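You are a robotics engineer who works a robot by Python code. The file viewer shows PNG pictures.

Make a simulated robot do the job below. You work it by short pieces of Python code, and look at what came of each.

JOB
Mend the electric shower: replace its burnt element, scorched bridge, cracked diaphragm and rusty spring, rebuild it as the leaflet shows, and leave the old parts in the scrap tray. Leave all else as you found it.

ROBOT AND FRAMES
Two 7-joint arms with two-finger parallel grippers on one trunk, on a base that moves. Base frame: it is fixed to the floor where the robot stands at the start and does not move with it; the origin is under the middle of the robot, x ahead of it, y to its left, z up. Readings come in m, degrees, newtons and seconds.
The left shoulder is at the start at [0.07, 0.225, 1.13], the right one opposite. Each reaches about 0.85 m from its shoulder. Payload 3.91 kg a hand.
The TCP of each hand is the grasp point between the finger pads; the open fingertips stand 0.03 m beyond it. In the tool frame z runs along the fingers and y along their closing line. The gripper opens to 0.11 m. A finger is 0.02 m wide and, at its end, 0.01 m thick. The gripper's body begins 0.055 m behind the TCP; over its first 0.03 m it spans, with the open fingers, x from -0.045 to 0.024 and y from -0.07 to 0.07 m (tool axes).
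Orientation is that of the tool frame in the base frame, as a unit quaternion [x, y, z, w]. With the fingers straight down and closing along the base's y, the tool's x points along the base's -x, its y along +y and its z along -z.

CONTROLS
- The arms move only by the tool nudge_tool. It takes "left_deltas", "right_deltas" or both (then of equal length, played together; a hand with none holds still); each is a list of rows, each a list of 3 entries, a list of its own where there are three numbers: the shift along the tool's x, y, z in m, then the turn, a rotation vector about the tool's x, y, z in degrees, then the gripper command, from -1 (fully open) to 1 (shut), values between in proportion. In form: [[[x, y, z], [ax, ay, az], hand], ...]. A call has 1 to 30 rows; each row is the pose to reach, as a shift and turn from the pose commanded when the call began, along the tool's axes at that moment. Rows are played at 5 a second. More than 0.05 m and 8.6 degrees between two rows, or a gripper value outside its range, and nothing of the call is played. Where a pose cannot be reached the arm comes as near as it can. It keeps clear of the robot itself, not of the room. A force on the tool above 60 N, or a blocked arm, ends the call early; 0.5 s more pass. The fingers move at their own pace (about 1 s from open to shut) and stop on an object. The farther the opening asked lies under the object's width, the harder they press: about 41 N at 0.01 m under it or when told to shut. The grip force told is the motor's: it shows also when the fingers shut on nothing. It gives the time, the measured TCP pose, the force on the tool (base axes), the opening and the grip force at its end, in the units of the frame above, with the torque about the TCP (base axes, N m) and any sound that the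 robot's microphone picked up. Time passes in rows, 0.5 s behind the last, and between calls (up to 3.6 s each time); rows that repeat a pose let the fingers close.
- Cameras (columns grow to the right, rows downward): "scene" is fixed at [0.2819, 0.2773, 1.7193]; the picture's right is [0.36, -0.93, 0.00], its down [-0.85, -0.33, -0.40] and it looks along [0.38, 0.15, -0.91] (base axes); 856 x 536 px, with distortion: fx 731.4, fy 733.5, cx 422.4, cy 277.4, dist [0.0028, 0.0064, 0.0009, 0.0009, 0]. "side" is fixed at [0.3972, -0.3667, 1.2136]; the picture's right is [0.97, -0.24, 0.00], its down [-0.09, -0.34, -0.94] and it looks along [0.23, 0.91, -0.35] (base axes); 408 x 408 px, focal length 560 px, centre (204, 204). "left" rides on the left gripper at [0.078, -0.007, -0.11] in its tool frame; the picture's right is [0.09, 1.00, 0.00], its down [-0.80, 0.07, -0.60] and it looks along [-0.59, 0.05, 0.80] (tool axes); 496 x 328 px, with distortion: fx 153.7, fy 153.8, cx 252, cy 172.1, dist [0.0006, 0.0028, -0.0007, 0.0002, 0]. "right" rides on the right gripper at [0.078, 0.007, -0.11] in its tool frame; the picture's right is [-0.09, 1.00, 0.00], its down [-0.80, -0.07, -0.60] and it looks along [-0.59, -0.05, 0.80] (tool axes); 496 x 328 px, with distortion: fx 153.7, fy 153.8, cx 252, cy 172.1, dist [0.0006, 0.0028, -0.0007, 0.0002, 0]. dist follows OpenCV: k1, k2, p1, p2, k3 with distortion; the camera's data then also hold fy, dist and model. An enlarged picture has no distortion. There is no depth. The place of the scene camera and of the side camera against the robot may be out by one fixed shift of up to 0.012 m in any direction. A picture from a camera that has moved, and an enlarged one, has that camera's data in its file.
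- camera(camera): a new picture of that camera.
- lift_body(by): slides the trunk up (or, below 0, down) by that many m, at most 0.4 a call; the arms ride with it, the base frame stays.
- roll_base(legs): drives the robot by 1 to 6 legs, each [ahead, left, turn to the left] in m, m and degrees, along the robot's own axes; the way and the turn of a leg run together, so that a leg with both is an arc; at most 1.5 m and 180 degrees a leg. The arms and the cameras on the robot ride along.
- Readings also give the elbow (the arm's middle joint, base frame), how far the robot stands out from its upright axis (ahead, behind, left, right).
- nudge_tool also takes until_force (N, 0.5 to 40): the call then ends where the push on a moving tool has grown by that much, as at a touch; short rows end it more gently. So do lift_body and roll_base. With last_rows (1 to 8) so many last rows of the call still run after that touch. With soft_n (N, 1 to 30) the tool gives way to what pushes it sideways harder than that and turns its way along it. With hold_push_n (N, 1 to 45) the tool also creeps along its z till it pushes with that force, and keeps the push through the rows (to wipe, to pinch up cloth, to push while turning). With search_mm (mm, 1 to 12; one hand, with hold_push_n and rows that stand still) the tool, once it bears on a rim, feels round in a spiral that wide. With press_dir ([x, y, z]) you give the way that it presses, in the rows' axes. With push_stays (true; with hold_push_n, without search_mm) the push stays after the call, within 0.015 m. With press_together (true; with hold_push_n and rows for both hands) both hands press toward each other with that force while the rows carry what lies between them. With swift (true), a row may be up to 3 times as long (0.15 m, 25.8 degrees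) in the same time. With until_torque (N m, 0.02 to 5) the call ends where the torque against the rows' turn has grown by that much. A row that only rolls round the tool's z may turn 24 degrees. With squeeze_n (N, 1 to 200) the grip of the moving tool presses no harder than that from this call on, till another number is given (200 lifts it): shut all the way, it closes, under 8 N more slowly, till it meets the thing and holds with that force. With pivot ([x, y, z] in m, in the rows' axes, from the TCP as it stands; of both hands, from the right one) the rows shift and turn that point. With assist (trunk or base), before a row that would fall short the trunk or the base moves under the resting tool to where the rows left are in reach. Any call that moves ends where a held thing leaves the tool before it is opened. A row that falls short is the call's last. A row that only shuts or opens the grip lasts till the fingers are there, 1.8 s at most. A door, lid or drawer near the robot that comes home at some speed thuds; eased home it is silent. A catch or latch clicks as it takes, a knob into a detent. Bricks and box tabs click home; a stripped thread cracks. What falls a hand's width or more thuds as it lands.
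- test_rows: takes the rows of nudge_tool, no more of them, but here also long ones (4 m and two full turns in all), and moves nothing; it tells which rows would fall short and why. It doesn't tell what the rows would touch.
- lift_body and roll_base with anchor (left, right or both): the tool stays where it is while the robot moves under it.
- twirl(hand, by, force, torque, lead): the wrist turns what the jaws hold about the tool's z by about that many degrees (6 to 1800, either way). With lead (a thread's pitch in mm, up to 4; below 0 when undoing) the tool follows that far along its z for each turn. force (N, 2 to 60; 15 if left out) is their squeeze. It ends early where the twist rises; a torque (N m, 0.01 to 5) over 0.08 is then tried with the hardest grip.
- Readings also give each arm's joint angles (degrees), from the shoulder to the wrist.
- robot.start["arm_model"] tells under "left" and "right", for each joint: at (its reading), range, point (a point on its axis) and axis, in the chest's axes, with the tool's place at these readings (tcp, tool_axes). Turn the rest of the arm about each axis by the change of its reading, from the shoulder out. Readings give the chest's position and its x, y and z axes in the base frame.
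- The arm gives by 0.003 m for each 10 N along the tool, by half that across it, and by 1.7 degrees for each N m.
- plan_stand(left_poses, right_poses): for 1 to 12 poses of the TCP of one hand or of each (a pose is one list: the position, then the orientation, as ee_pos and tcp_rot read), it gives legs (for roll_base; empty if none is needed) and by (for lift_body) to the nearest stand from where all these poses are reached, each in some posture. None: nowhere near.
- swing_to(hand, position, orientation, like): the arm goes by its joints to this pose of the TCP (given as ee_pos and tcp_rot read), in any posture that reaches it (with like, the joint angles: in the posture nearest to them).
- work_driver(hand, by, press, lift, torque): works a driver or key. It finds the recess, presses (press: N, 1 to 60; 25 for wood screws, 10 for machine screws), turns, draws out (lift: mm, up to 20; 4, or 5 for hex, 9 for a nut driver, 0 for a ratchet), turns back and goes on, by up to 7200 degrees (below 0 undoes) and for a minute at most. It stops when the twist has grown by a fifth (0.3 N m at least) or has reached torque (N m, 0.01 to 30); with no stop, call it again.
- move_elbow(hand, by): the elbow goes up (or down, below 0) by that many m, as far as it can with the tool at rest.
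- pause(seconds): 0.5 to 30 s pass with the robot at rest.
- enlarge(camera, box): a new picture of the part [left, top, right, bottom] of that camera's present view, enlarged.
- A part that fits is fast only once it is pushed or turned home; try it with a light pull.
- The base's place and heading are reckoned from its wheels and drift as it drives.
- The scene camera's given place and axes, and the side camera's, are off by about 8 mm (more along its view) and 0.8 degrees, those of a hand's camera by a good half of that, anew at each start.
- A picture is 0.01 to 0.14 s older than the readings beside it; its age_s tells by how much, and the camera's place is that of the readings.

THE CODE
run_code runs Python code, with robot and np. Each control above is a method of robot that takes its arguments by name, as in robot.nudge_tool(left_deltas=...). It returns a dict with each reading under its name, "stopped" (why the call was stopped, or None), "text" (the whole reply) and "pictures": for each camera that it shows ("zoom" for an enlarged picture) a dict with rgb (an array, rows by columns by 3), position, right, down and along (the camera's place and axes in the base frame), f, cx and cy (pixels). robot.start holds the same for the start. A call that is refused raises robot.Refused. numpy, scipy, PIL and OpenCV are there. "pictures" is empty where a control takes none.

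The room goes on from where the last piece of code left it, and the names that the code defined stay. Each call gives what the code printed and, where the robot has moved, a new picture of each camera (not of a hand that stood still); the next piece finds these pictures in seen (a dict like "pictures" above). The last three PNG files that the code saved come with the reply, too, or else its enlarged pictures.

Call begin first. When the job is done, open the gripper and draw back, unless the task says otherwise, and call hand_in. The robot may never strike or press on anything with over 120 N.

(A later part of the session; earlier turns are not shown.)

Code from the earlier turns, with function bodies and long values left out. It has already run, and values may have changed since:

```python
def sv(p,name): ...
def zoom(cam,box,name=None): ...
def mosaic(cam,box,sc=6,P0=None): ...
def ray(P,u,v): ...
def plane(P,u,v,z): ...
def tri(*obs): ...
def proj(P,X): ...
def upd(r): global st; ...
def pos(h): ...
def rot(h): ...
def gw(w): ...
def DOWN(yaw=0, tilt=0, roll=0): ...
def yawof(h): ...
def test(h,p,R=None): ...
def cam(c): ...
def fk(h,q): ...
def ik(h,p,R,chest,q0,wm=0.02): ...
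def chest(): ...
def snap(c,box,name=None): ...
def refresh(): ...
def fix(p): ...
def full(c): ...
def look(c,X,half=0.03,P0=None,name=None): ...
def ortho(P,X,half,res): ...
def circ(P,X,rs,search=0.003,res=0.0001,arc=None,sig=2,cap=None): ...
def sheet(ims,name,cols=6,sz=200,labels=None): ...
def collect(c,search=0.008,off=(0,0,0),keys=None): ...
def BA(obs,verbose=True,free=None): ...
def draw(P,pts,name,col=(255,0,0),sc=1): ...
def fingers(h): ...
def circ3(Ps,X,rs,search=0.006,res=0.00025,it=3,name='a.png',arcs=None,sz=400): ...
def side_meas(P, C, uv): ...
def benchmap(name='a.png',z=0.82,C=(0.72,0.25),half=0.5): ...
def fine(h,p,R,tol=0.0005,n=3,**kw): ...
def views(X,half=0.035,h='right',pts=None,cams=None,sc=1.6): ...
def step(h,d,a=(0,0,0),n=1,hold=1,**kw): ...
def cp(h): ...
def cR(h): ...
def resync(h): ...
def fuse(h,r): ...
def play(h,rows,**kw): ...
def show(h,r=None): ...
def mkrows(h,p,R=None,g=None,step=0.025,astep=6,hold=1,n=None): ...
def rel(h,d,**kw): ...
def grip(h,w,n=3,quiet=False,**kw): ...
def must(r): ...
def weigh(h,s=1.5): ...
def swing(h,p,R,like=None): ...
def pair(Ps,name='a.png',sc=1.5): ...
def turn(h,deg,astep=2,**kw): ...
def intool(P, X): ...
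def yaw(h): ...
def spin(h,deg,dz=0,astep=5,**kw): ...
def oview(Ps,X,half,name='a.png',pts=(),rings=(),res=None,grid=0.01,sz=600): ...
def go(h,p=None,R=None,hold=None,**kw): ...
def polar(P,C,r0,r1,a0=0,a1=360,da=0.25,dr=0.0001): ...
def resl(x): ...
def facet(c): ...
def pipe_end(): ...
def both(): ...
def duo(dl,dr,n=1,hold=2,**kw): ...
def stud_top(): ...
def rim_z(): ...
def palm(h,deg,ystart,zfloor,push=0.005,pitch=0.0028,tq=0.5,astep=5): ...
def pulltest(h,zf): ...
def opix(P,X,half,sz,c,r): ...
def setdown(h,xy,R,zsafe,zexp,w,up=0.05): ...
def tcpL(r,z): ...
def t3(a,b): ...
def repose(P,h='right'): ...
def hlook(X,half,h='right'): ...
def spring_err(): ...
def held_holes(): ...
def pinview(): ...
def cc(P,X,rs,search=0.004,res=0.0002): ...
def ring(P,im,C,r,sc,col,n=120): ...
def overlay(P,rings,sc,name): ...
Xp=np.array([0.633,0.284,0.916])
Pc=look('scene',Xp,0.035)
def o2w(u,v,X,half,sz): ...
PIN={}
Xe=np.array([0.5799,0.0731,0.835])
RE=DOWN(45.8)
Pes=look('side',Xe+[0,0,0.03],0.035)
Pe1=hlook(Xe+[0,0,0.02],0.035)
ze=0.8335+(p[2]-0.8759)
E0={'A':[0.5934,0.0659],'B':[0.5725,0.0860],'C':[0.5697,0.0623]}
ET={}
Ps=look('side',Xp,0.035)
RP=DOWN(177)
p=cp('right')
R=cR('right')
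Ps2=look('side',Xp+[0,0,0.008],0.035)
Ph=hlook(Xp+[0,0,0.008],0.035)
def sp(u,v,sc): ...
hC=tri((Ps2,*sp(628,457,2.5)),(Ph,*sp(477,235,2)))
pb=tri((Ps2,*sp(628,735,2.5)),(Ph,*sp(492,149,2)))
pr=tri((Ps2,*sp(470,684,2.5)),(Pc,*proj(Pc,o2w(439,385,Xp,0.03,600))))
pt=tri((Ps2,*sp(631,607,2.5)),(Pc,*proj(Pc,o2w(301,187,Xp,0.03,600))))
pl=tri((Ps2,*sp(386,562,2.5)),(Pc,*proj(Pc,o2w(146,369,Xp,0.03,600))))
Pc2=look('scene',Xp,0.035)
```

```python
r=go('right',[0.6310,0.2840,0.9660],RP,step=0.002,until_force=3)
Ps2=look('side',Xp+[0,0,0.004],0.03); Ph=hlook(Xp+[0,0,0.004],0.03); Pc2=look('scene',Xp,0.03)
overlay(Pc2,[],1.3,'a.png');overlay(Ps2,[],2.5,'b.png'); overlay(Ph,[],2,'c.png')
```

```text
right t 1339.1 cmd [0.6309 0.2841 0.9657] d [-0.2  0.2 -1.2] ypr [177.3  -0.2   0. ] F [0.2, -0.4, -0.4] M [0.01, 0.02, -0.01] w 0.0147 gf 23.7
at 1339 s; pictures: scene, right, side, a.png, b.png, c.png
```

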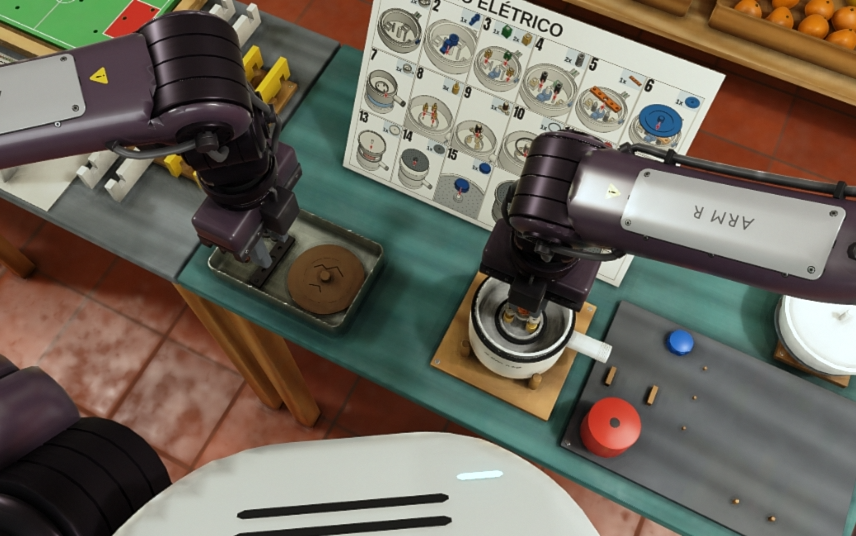

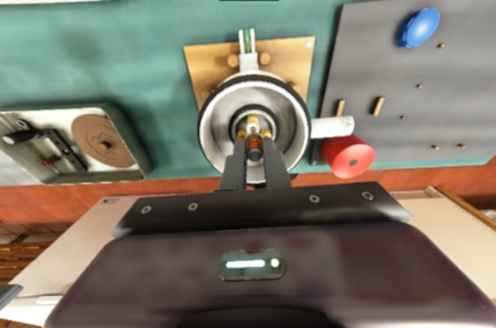

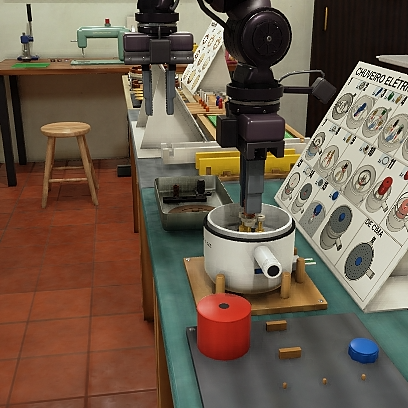

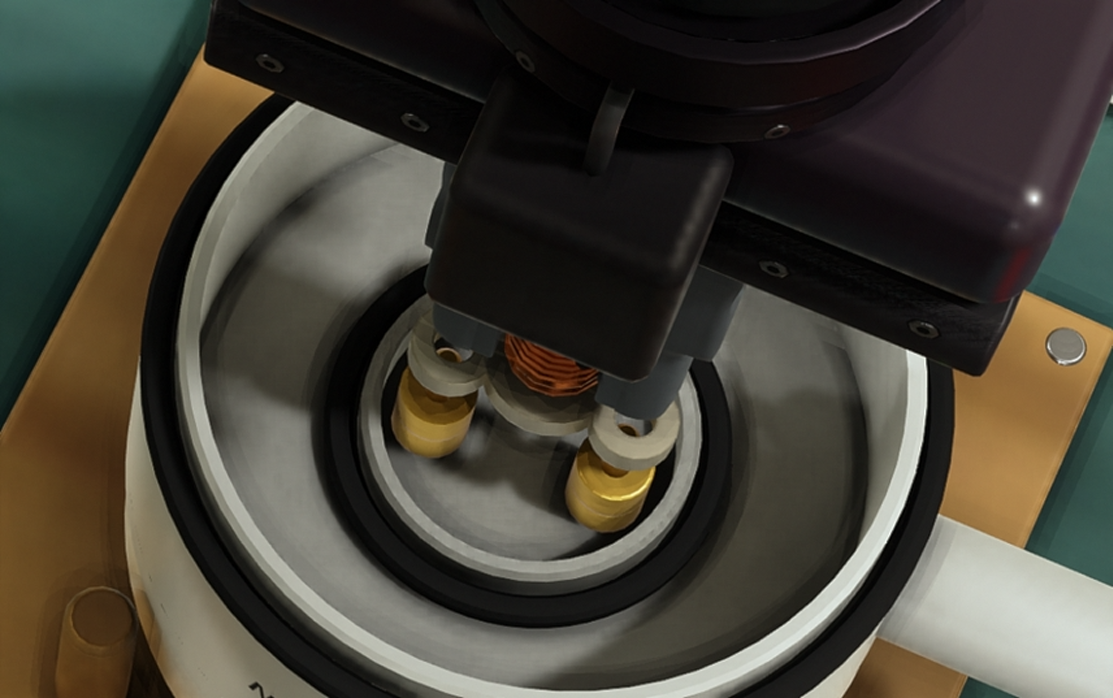

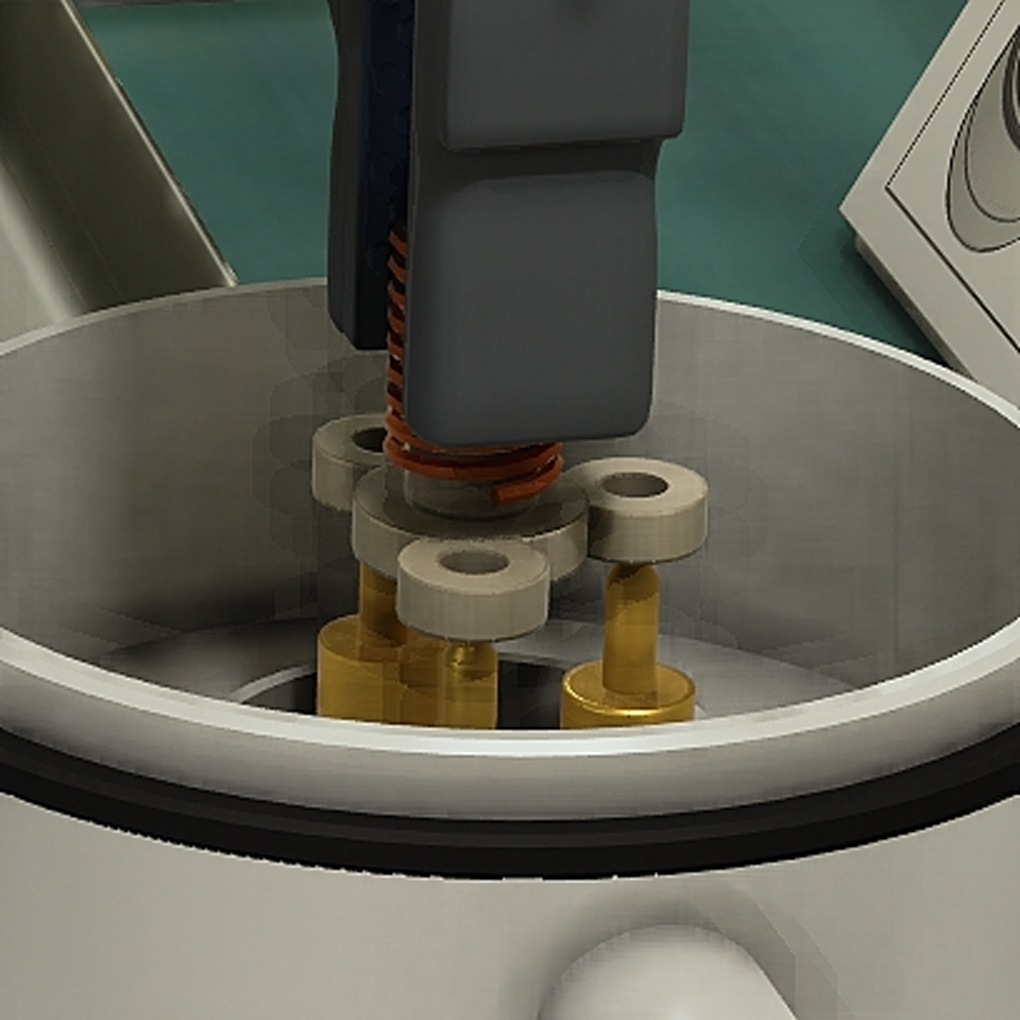

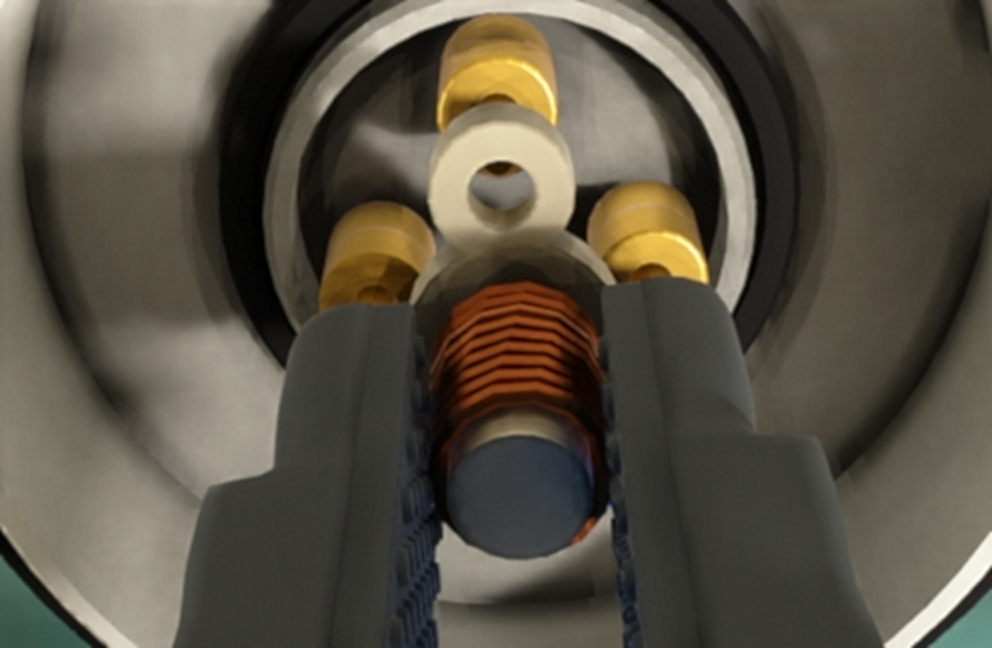

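```python
r=go('right',[0.6309,0.2841,0.9560],RP,step=0.0007,until_force=3)
if not r['stopped']:
    r=go('right',[0.6309,0.2841,0.9485],RP,step=0.0006,until_force=4)
print(weigh('right',1))
Ps2=look('side',Xp+[0,0,0.004],0.03); Ph=hlook(Xp+[0,0,0.0],0.03); Pc2=look('scene',Xp,0.03)
overlay(Pc2,[],1.3,'a.png');overlay(Ps2,[],2.5,'b.png'); overlay(Ph,[],2,'c.png')
```

```text
right t 1342.7 cmd [0.6309 0.2843 0.9561] d [-0.1  0.8  0.2] ypr [177.3  -0.2  -0.1] F [0.7, 1.0, -0.5] M [0.01, 0.0, -0.03] w 0.0147 gf 23.8
right t 1345.7 cmd [0.6309 0.2842 0.951 ] d [ 0.  -1.1  0. ] ypr [177.3  -0.1   0.3] F [0.9, 0.8, 0.7] M [0.06, -0.03, 0.0] w 0.0147 gf 23.8
   > heard: pop, pop, pop
   > stopped in row 12 (right hand): the force on the tool changed by as much as was asked; the commanded pose now lies on the row's line, as far along as the tool got
right t 1346.8 cmd [0.6309 0.2842 0.951 ] d [ 0.  -1.1  0.2] ypr [177.1   0.    0.3] F [-0.3, 0.1, 0.1] M [-0.01, -0.01, 0.01] w 0.0147 gf 23.6
[-0.3  0.1  0.1]
at 1347 s; pictures: scene, right, side, a.png, b.png, c.png
```

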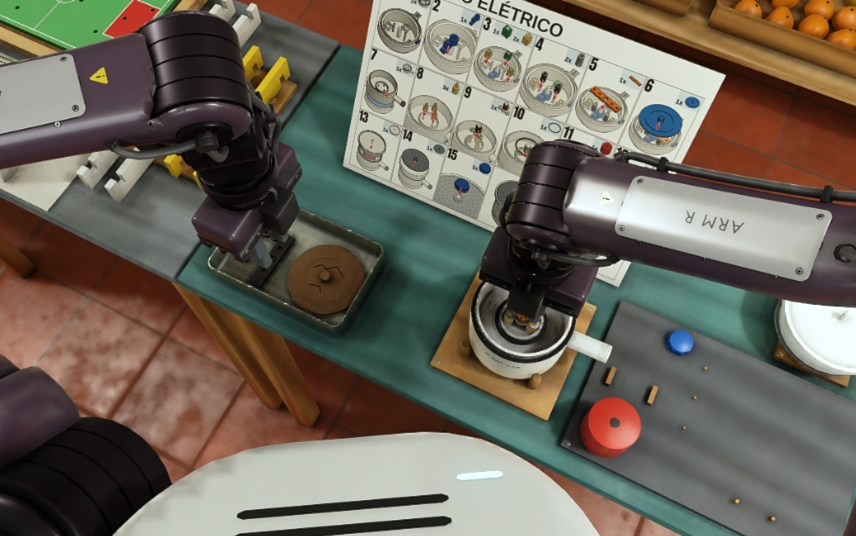

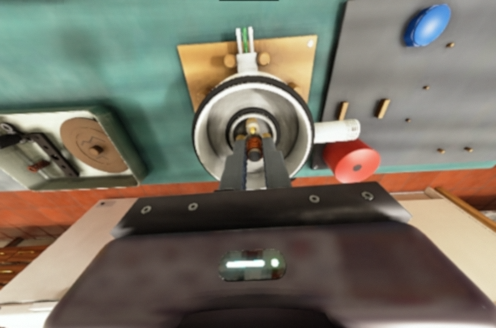

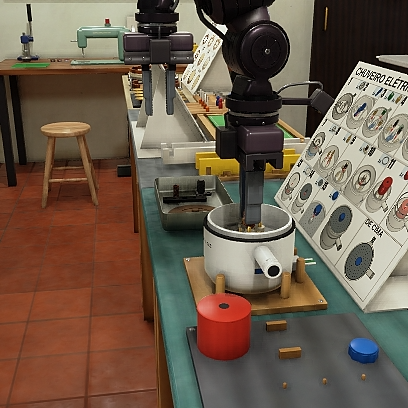

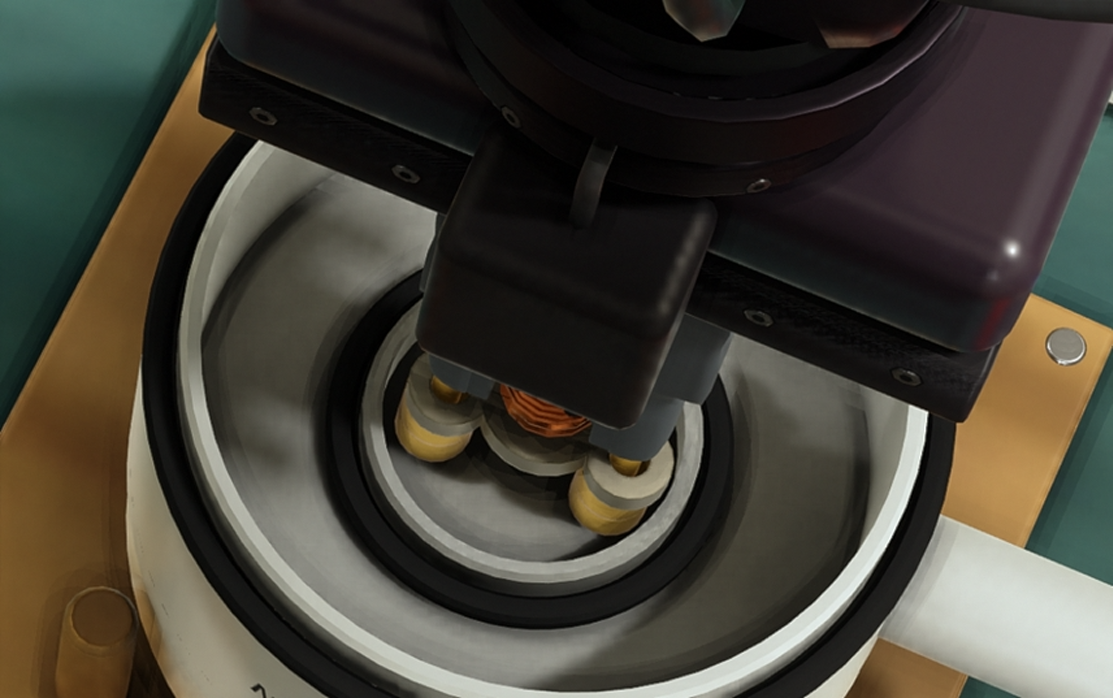

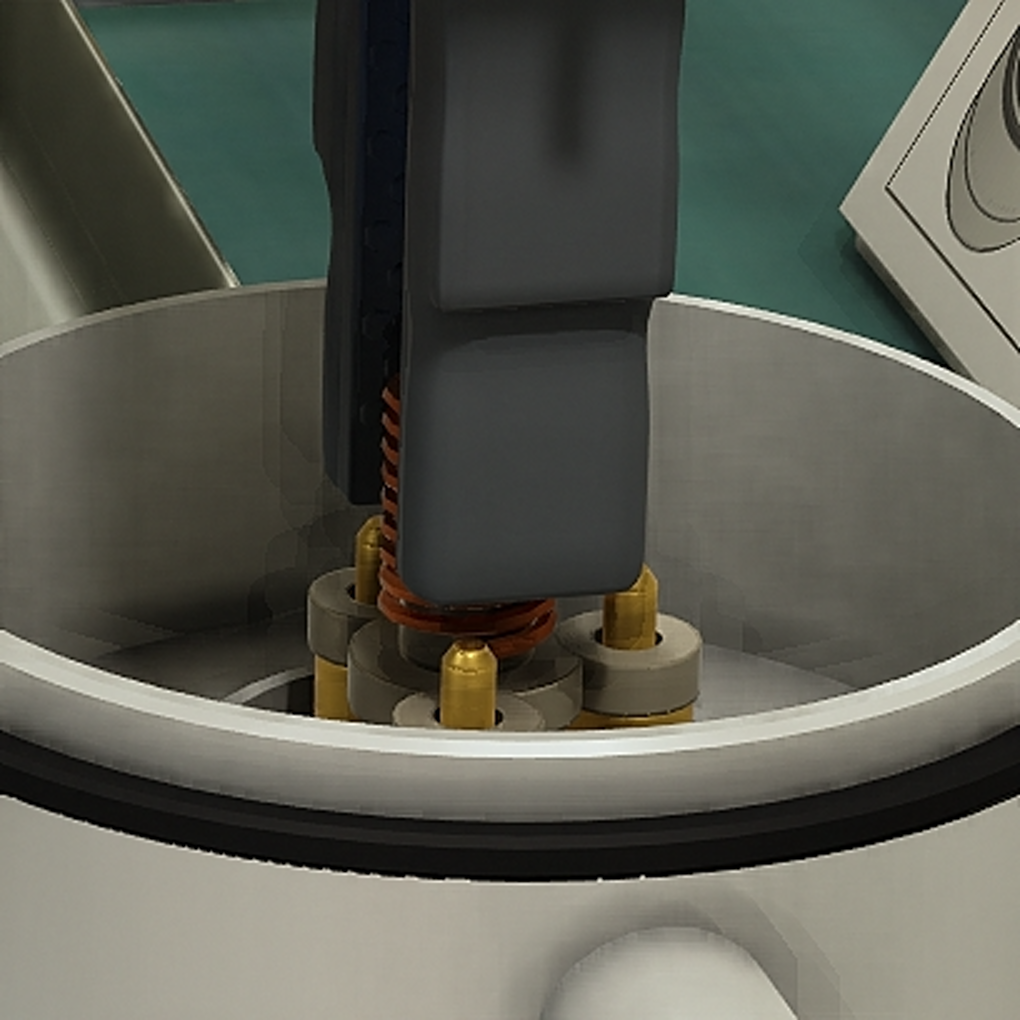

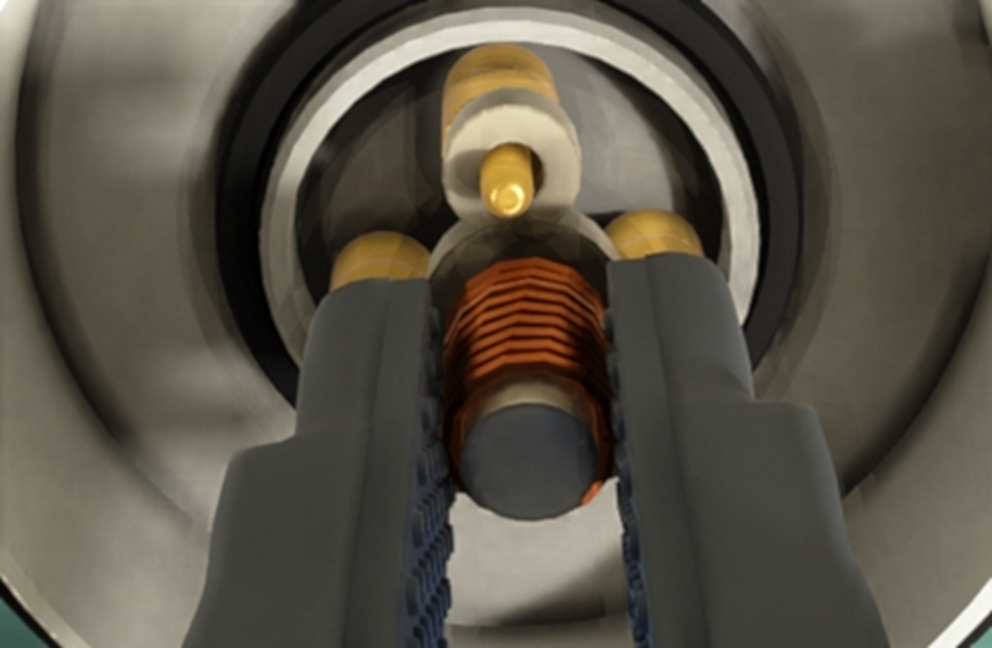

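```python
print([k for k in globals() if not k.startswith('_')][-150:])
P=snap('scene',[395,90,505,160])
overlay(P,[],1.6,'a.png')
Pc3=look('scene',Xp,0.035)
oview([Pc,Pc3],np.array([0.633,0.284,0.895]),0.035,name='b.png',sz=800)
```

```text
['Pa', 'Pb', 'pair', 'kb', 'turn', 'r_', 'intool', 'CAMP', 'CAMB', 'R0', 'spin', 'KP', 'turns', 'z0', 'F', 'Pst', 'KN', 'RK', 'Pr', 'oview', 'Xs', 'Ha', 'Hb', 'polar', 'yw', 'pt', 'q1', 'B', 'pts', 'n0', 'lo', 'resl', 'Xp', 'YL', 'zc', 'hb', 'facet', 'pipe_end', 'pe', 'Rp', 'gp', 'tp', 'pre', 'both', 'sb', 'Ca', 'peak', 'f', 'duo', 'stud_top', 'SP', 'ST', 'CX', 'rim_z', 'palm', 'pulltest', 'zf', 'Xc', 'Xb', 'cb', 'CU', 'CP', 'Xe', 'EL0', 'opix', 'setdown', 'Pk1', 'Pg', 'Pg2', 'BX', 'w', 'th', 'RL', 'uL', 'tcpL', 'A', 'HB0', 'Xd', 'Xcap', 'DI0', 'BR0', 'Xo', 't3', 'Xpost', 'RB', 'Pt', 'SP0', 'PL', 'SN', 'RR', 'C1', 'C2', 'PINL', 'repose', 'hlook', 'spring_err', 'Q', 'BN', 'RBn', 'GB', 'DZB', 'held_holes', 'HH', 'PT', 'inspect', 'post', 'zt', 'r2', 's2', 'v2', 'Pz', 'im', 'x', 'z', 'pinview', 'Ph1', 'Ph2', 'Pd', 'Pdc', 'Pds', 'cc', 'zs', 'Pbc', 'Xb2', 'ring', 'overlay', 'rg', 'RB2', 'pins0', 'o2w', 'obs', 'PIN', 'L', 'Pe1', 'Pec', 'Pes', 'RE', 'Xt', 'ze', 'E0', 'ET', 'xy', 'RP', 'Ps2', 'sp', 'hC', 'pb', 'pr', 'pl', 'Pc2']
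at 1347 s; pictures: a.png, b.png
```

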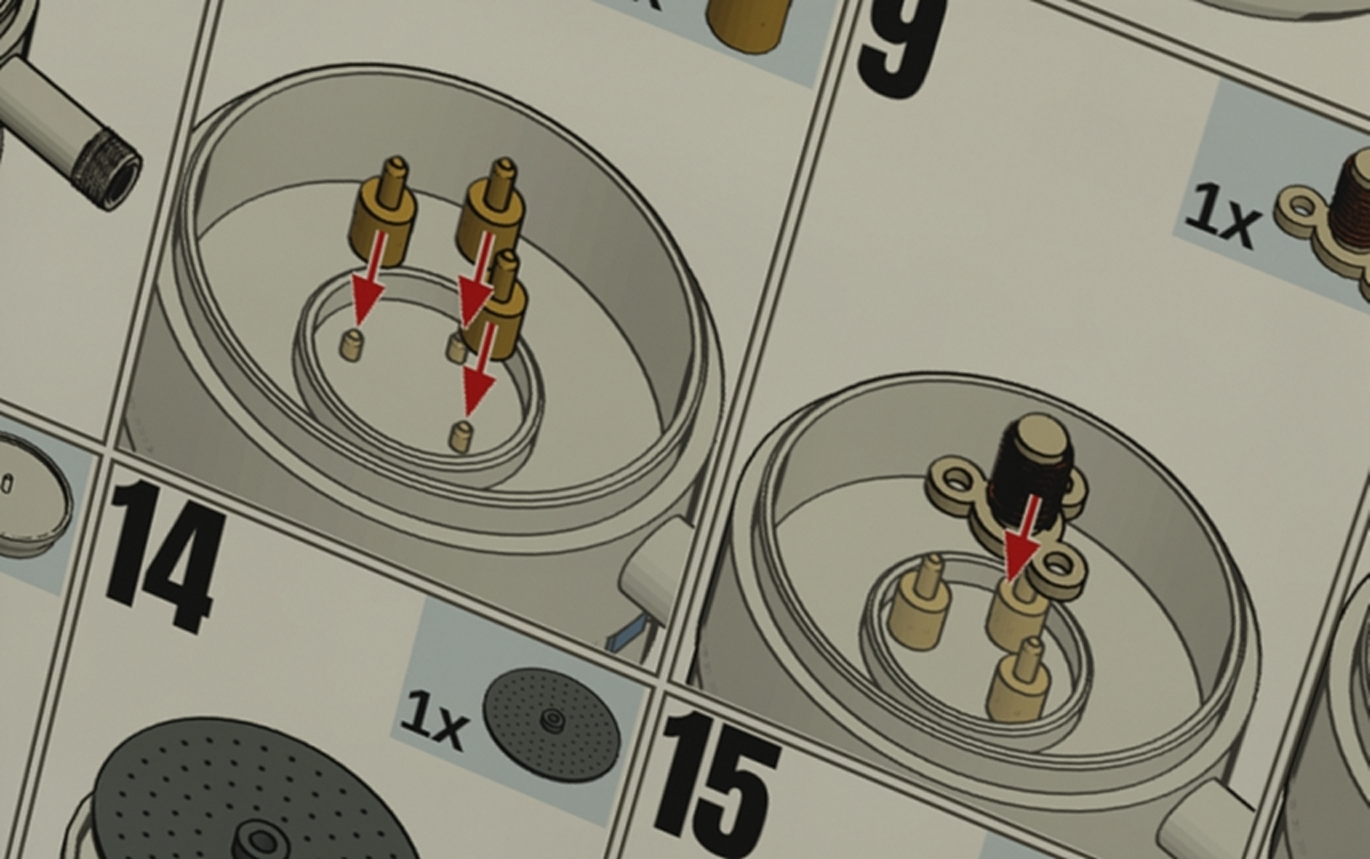

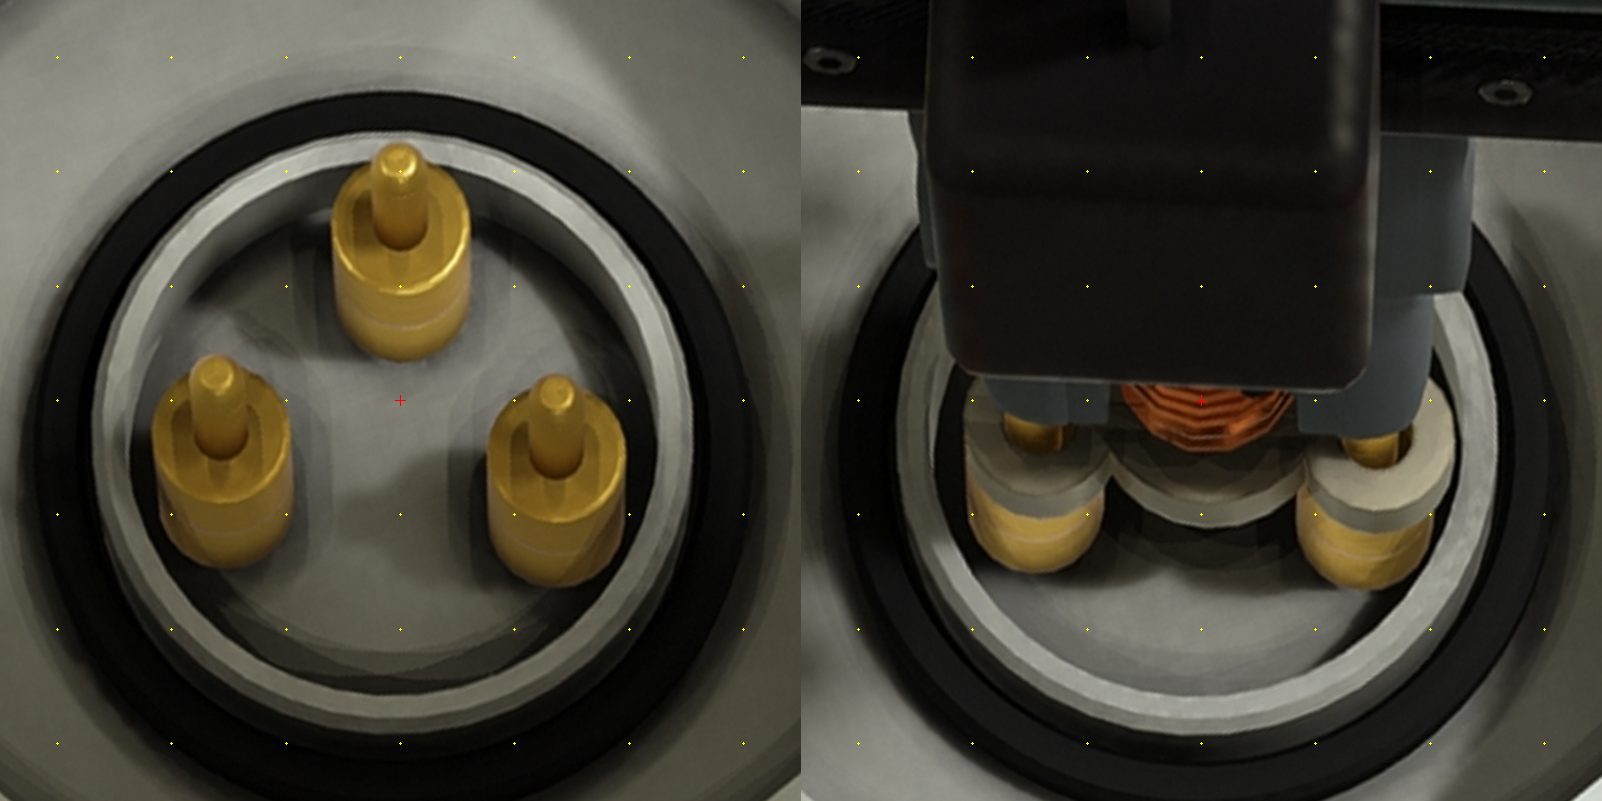

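```python
for z in (0.9500,0.9490,0.9480,0.9470,0.9460,0.9450):
    r=go('right',[0.6309,0.2845,z],RP,step=0.0005,hold=2)
Ps3=look('side',Xp+[0,0,0.004],0.03)
overlay(Ps3,[],2.5,'b.png')
```

```text
right t 1347.8 cmd [0.631  0.2842 0.9502] d [ 0.4 -1.   0.6] ypr [177.3   0.1   0.2] F [0.2, 0.8, 1.6] M [0.03, -0.01, 0.0] w 0.0147 gf 23.6
right t 1348.9 cmd [0.6309 0.2845 0.949 ] d [ 0.8 -0.7  1.5] ypr [176.7  -0.1   0.1] F [0.9, 0.5, 4.8] M [0.11, -0.02, 0.01] w 0.0147 gf 23.9
   > heard: snap
right t 1349.8 cmd [0.6309 0.2845 0.948 ] d [ 0.7 -0.6  2.5] ypr [176.7   0.    0.2] F [0.6, -0.3, 6.8] M [0.07, 0.01, -0.02] w 0.0147 gf 24.0
right t 1350.7 cmd [0.6309 0.2845 0.947 ] d [ 0.8 -0.7  3.5] ypr [176.7  -0.1   0.1] F [-0.7, -0.3, 9.7] M [0.15, 0.05, -0.02] w 0.0147 gf 23.5
right t 1351.6 cmd [0.6309 0.2845 0.946 ] d [ 0.8 -0.6  4.4] ypr [176.7  -0.1   0.1] F [0.4, -0.5, 11.3] M [0.14, 0.08, -0.02] w 0.0147 gf 23.5
right t 1352.5 cmd [0.6309 0.2845 0.945 ] d [ 1.  -0.6  5.4] ypr [176.7  -0.2   0.1] F [-2.4, -0.9, 14.0] M [0.12, 0.13, 0.02] w 0.0147 gf 23.7
at 1353 s; pictures: scene, side, b.png
```

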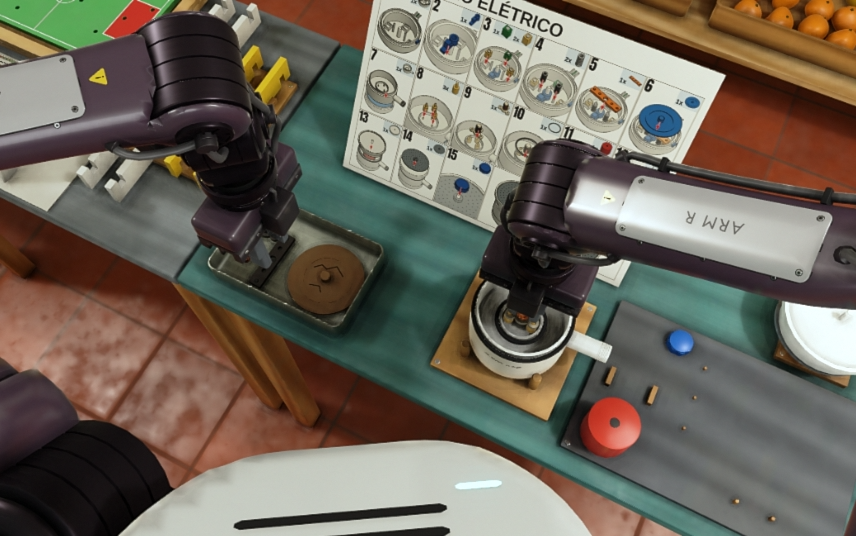

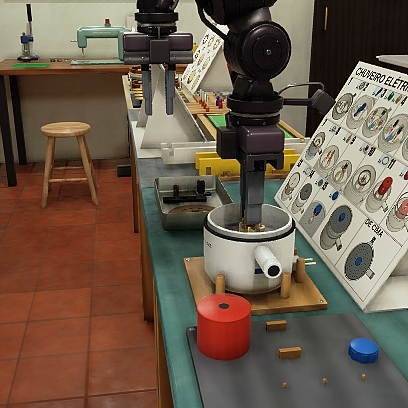

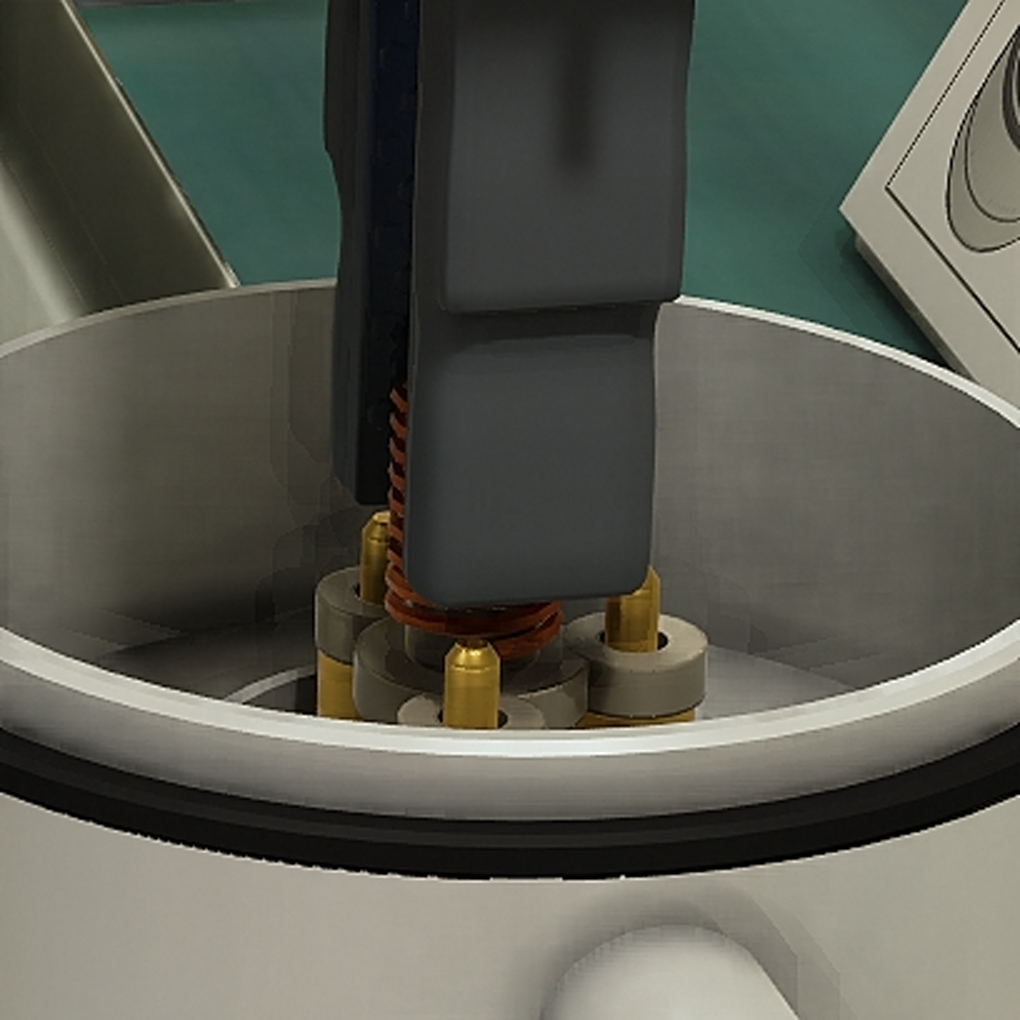

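```python
r=go('right',[0.6309,0.2845,0.9500],RP,step=0.001,hold=2)
for z in (0.9510,0.9520,0.9530,0.9540):
    r=go('right',[0.6309,0.2845,z],RP,step=0.0005,hold=3)
    print(r['text'][-300:] if z==0.9540 else '')
Ps3=look('side',Xp+[0,0,0.004],0.03)
overlay(Ps3,[],2.5,'b.png')
```

```text
right t 1354.0 cmd [0.6311 0.2844 0.95  ] d [ 0.9 -0.2  0.1] ypr [176.7  -0.1   0.3] F [-0.3, -1.2, 1.7] M [0.01, 0.0, -0.02] w 0.0147 gf 23.8
right t 1355.3 cmd [0.6308 0.2844 0.9508] d [-0.5 -0.4 -0.9] ypr [176.7  -0.2   0.4] F [0.2, 0.9, -0.5] M [0.02, -0.04, 0.0] w 0.0147 gf 23.9

right t 1356.6 cmd [0.6307 0.2844 0.9517] d [-0.8 -0.3 -1.3] ypr [177.3   0.3   0.1] F [0.0, 0.9, -0.2] M [0.07, -0.01, -0.01] w 0.0147 gf 24.1

right t 1358.2 cmd [0.6308 0.2843 0.9528] d [-0.2 -0.9 -1. ] ypr [176.9  -0.   -0.1] F [-0.7, -0.2, 0.1] M [0.05, -0.05, 0.0] w 0.0147 gf 23.6

right t 1359.5 cmd [0.6312 0.284  0.9543] d [ 1.  -2.   1.3] ypr [176.8  -0.   -0.1] F [-0.2, 0.4, -0.4] M [0.0, -0.03, 0.01] w 0.0147 gf 23.8
   > heard: pop
ool's z of: [180.0, -190.0]
trunk travel left (down, up): [-0.744, 0.196]
robot x, y, heading: [0.1837, 0.2623, 0.7]
stands out: [0.551, 0.265, 0.572, 0.293]
chest position: [0.1888, 0.2679, 1.2487]
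chest axes: [[0.9999, 0.0114, -0.0039], [-0.0114, 0.9999, -0.0016], [0.0038, 0.0017, 1.0]]
heard: pop
at 1360 s; pictures: scene, right, side, b.png
```

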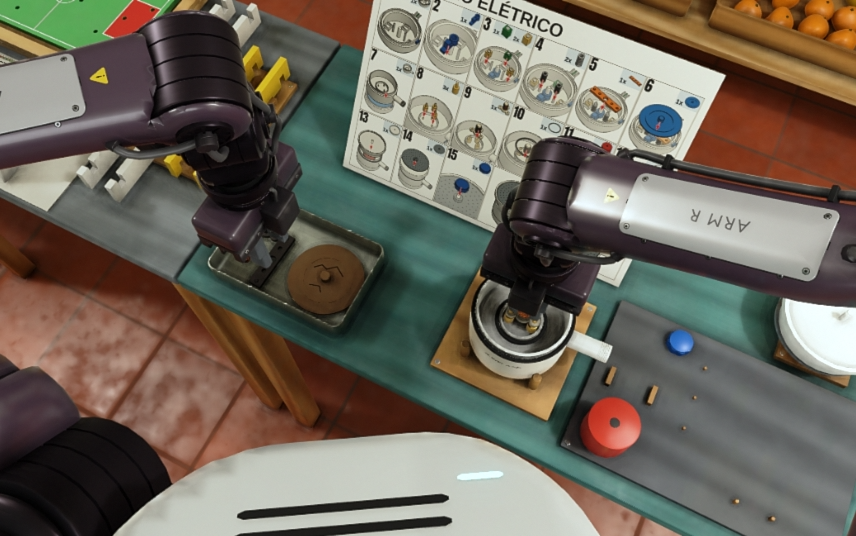

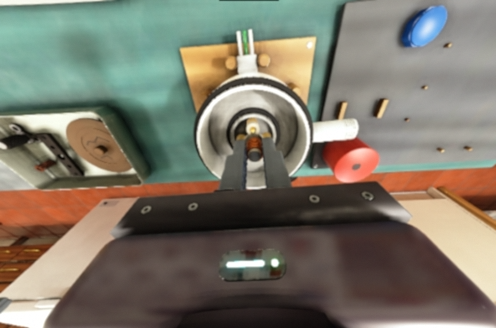

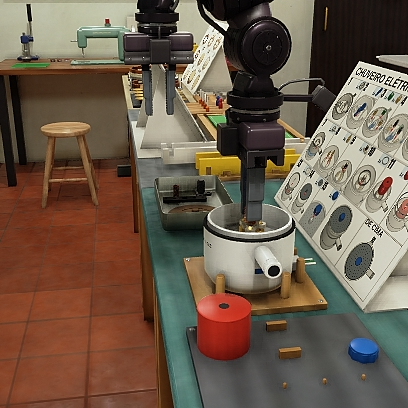

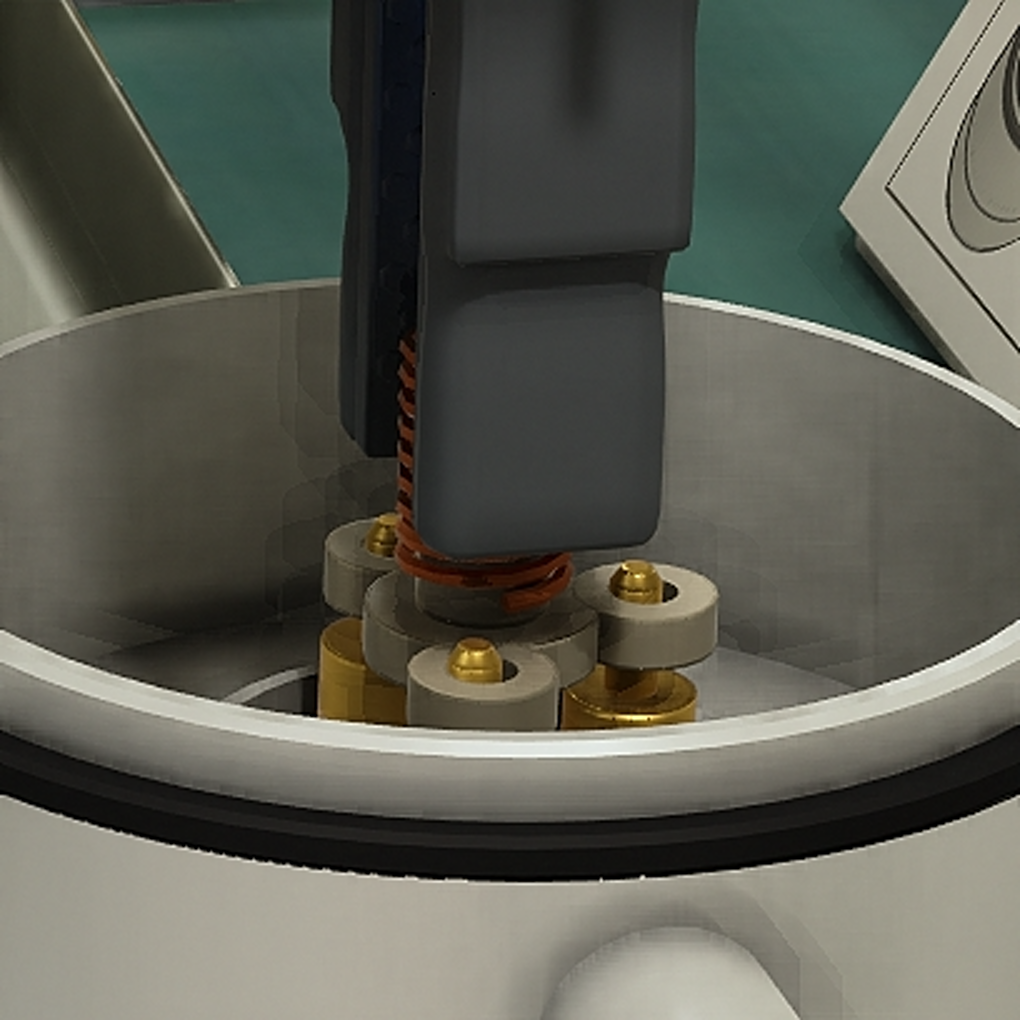

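```python
r=go('right',[0.6305,0.2846,0.9600],RP,step=0.001)
r=go('right',[0.6305,0.2846,0.9720],RP,step=0.0015)
Ps3=look('side',Xp+[0,0,0.004],0.03); Ph=hlook(Xp+[0,0,0.0],0.03); Pc2=look('scene',Xp,0.03)
overlay(Pc2,[],1.3,'a.png');overlay(Ps3,[],2.5,'b.png'); overlay(Ph,[],2,'c.png')
```

```text
right t 1361.0 cmd [0.6306 0.2845 0.9601] d [ 0.5 -0.6  0.4] ypr [176.8  -0.   -0.1] F [0.7, 0.6, -0.8] M [0.0, -0.02, -0.01] w 0.0147 gf 23.8
right t 1362.9 cmd [0.6305 0.2846 0.9718] d [ 0.  -0.1 -0.6] ypr [176.9  -0.   -0.1] F [0.3, -0.4, 0.1] M [-0.02, 0.0, -0.01] w 0.0147 gf 24.2
at 1363 s; pictures: scene, right, side, a.png, b.png, c.png
```

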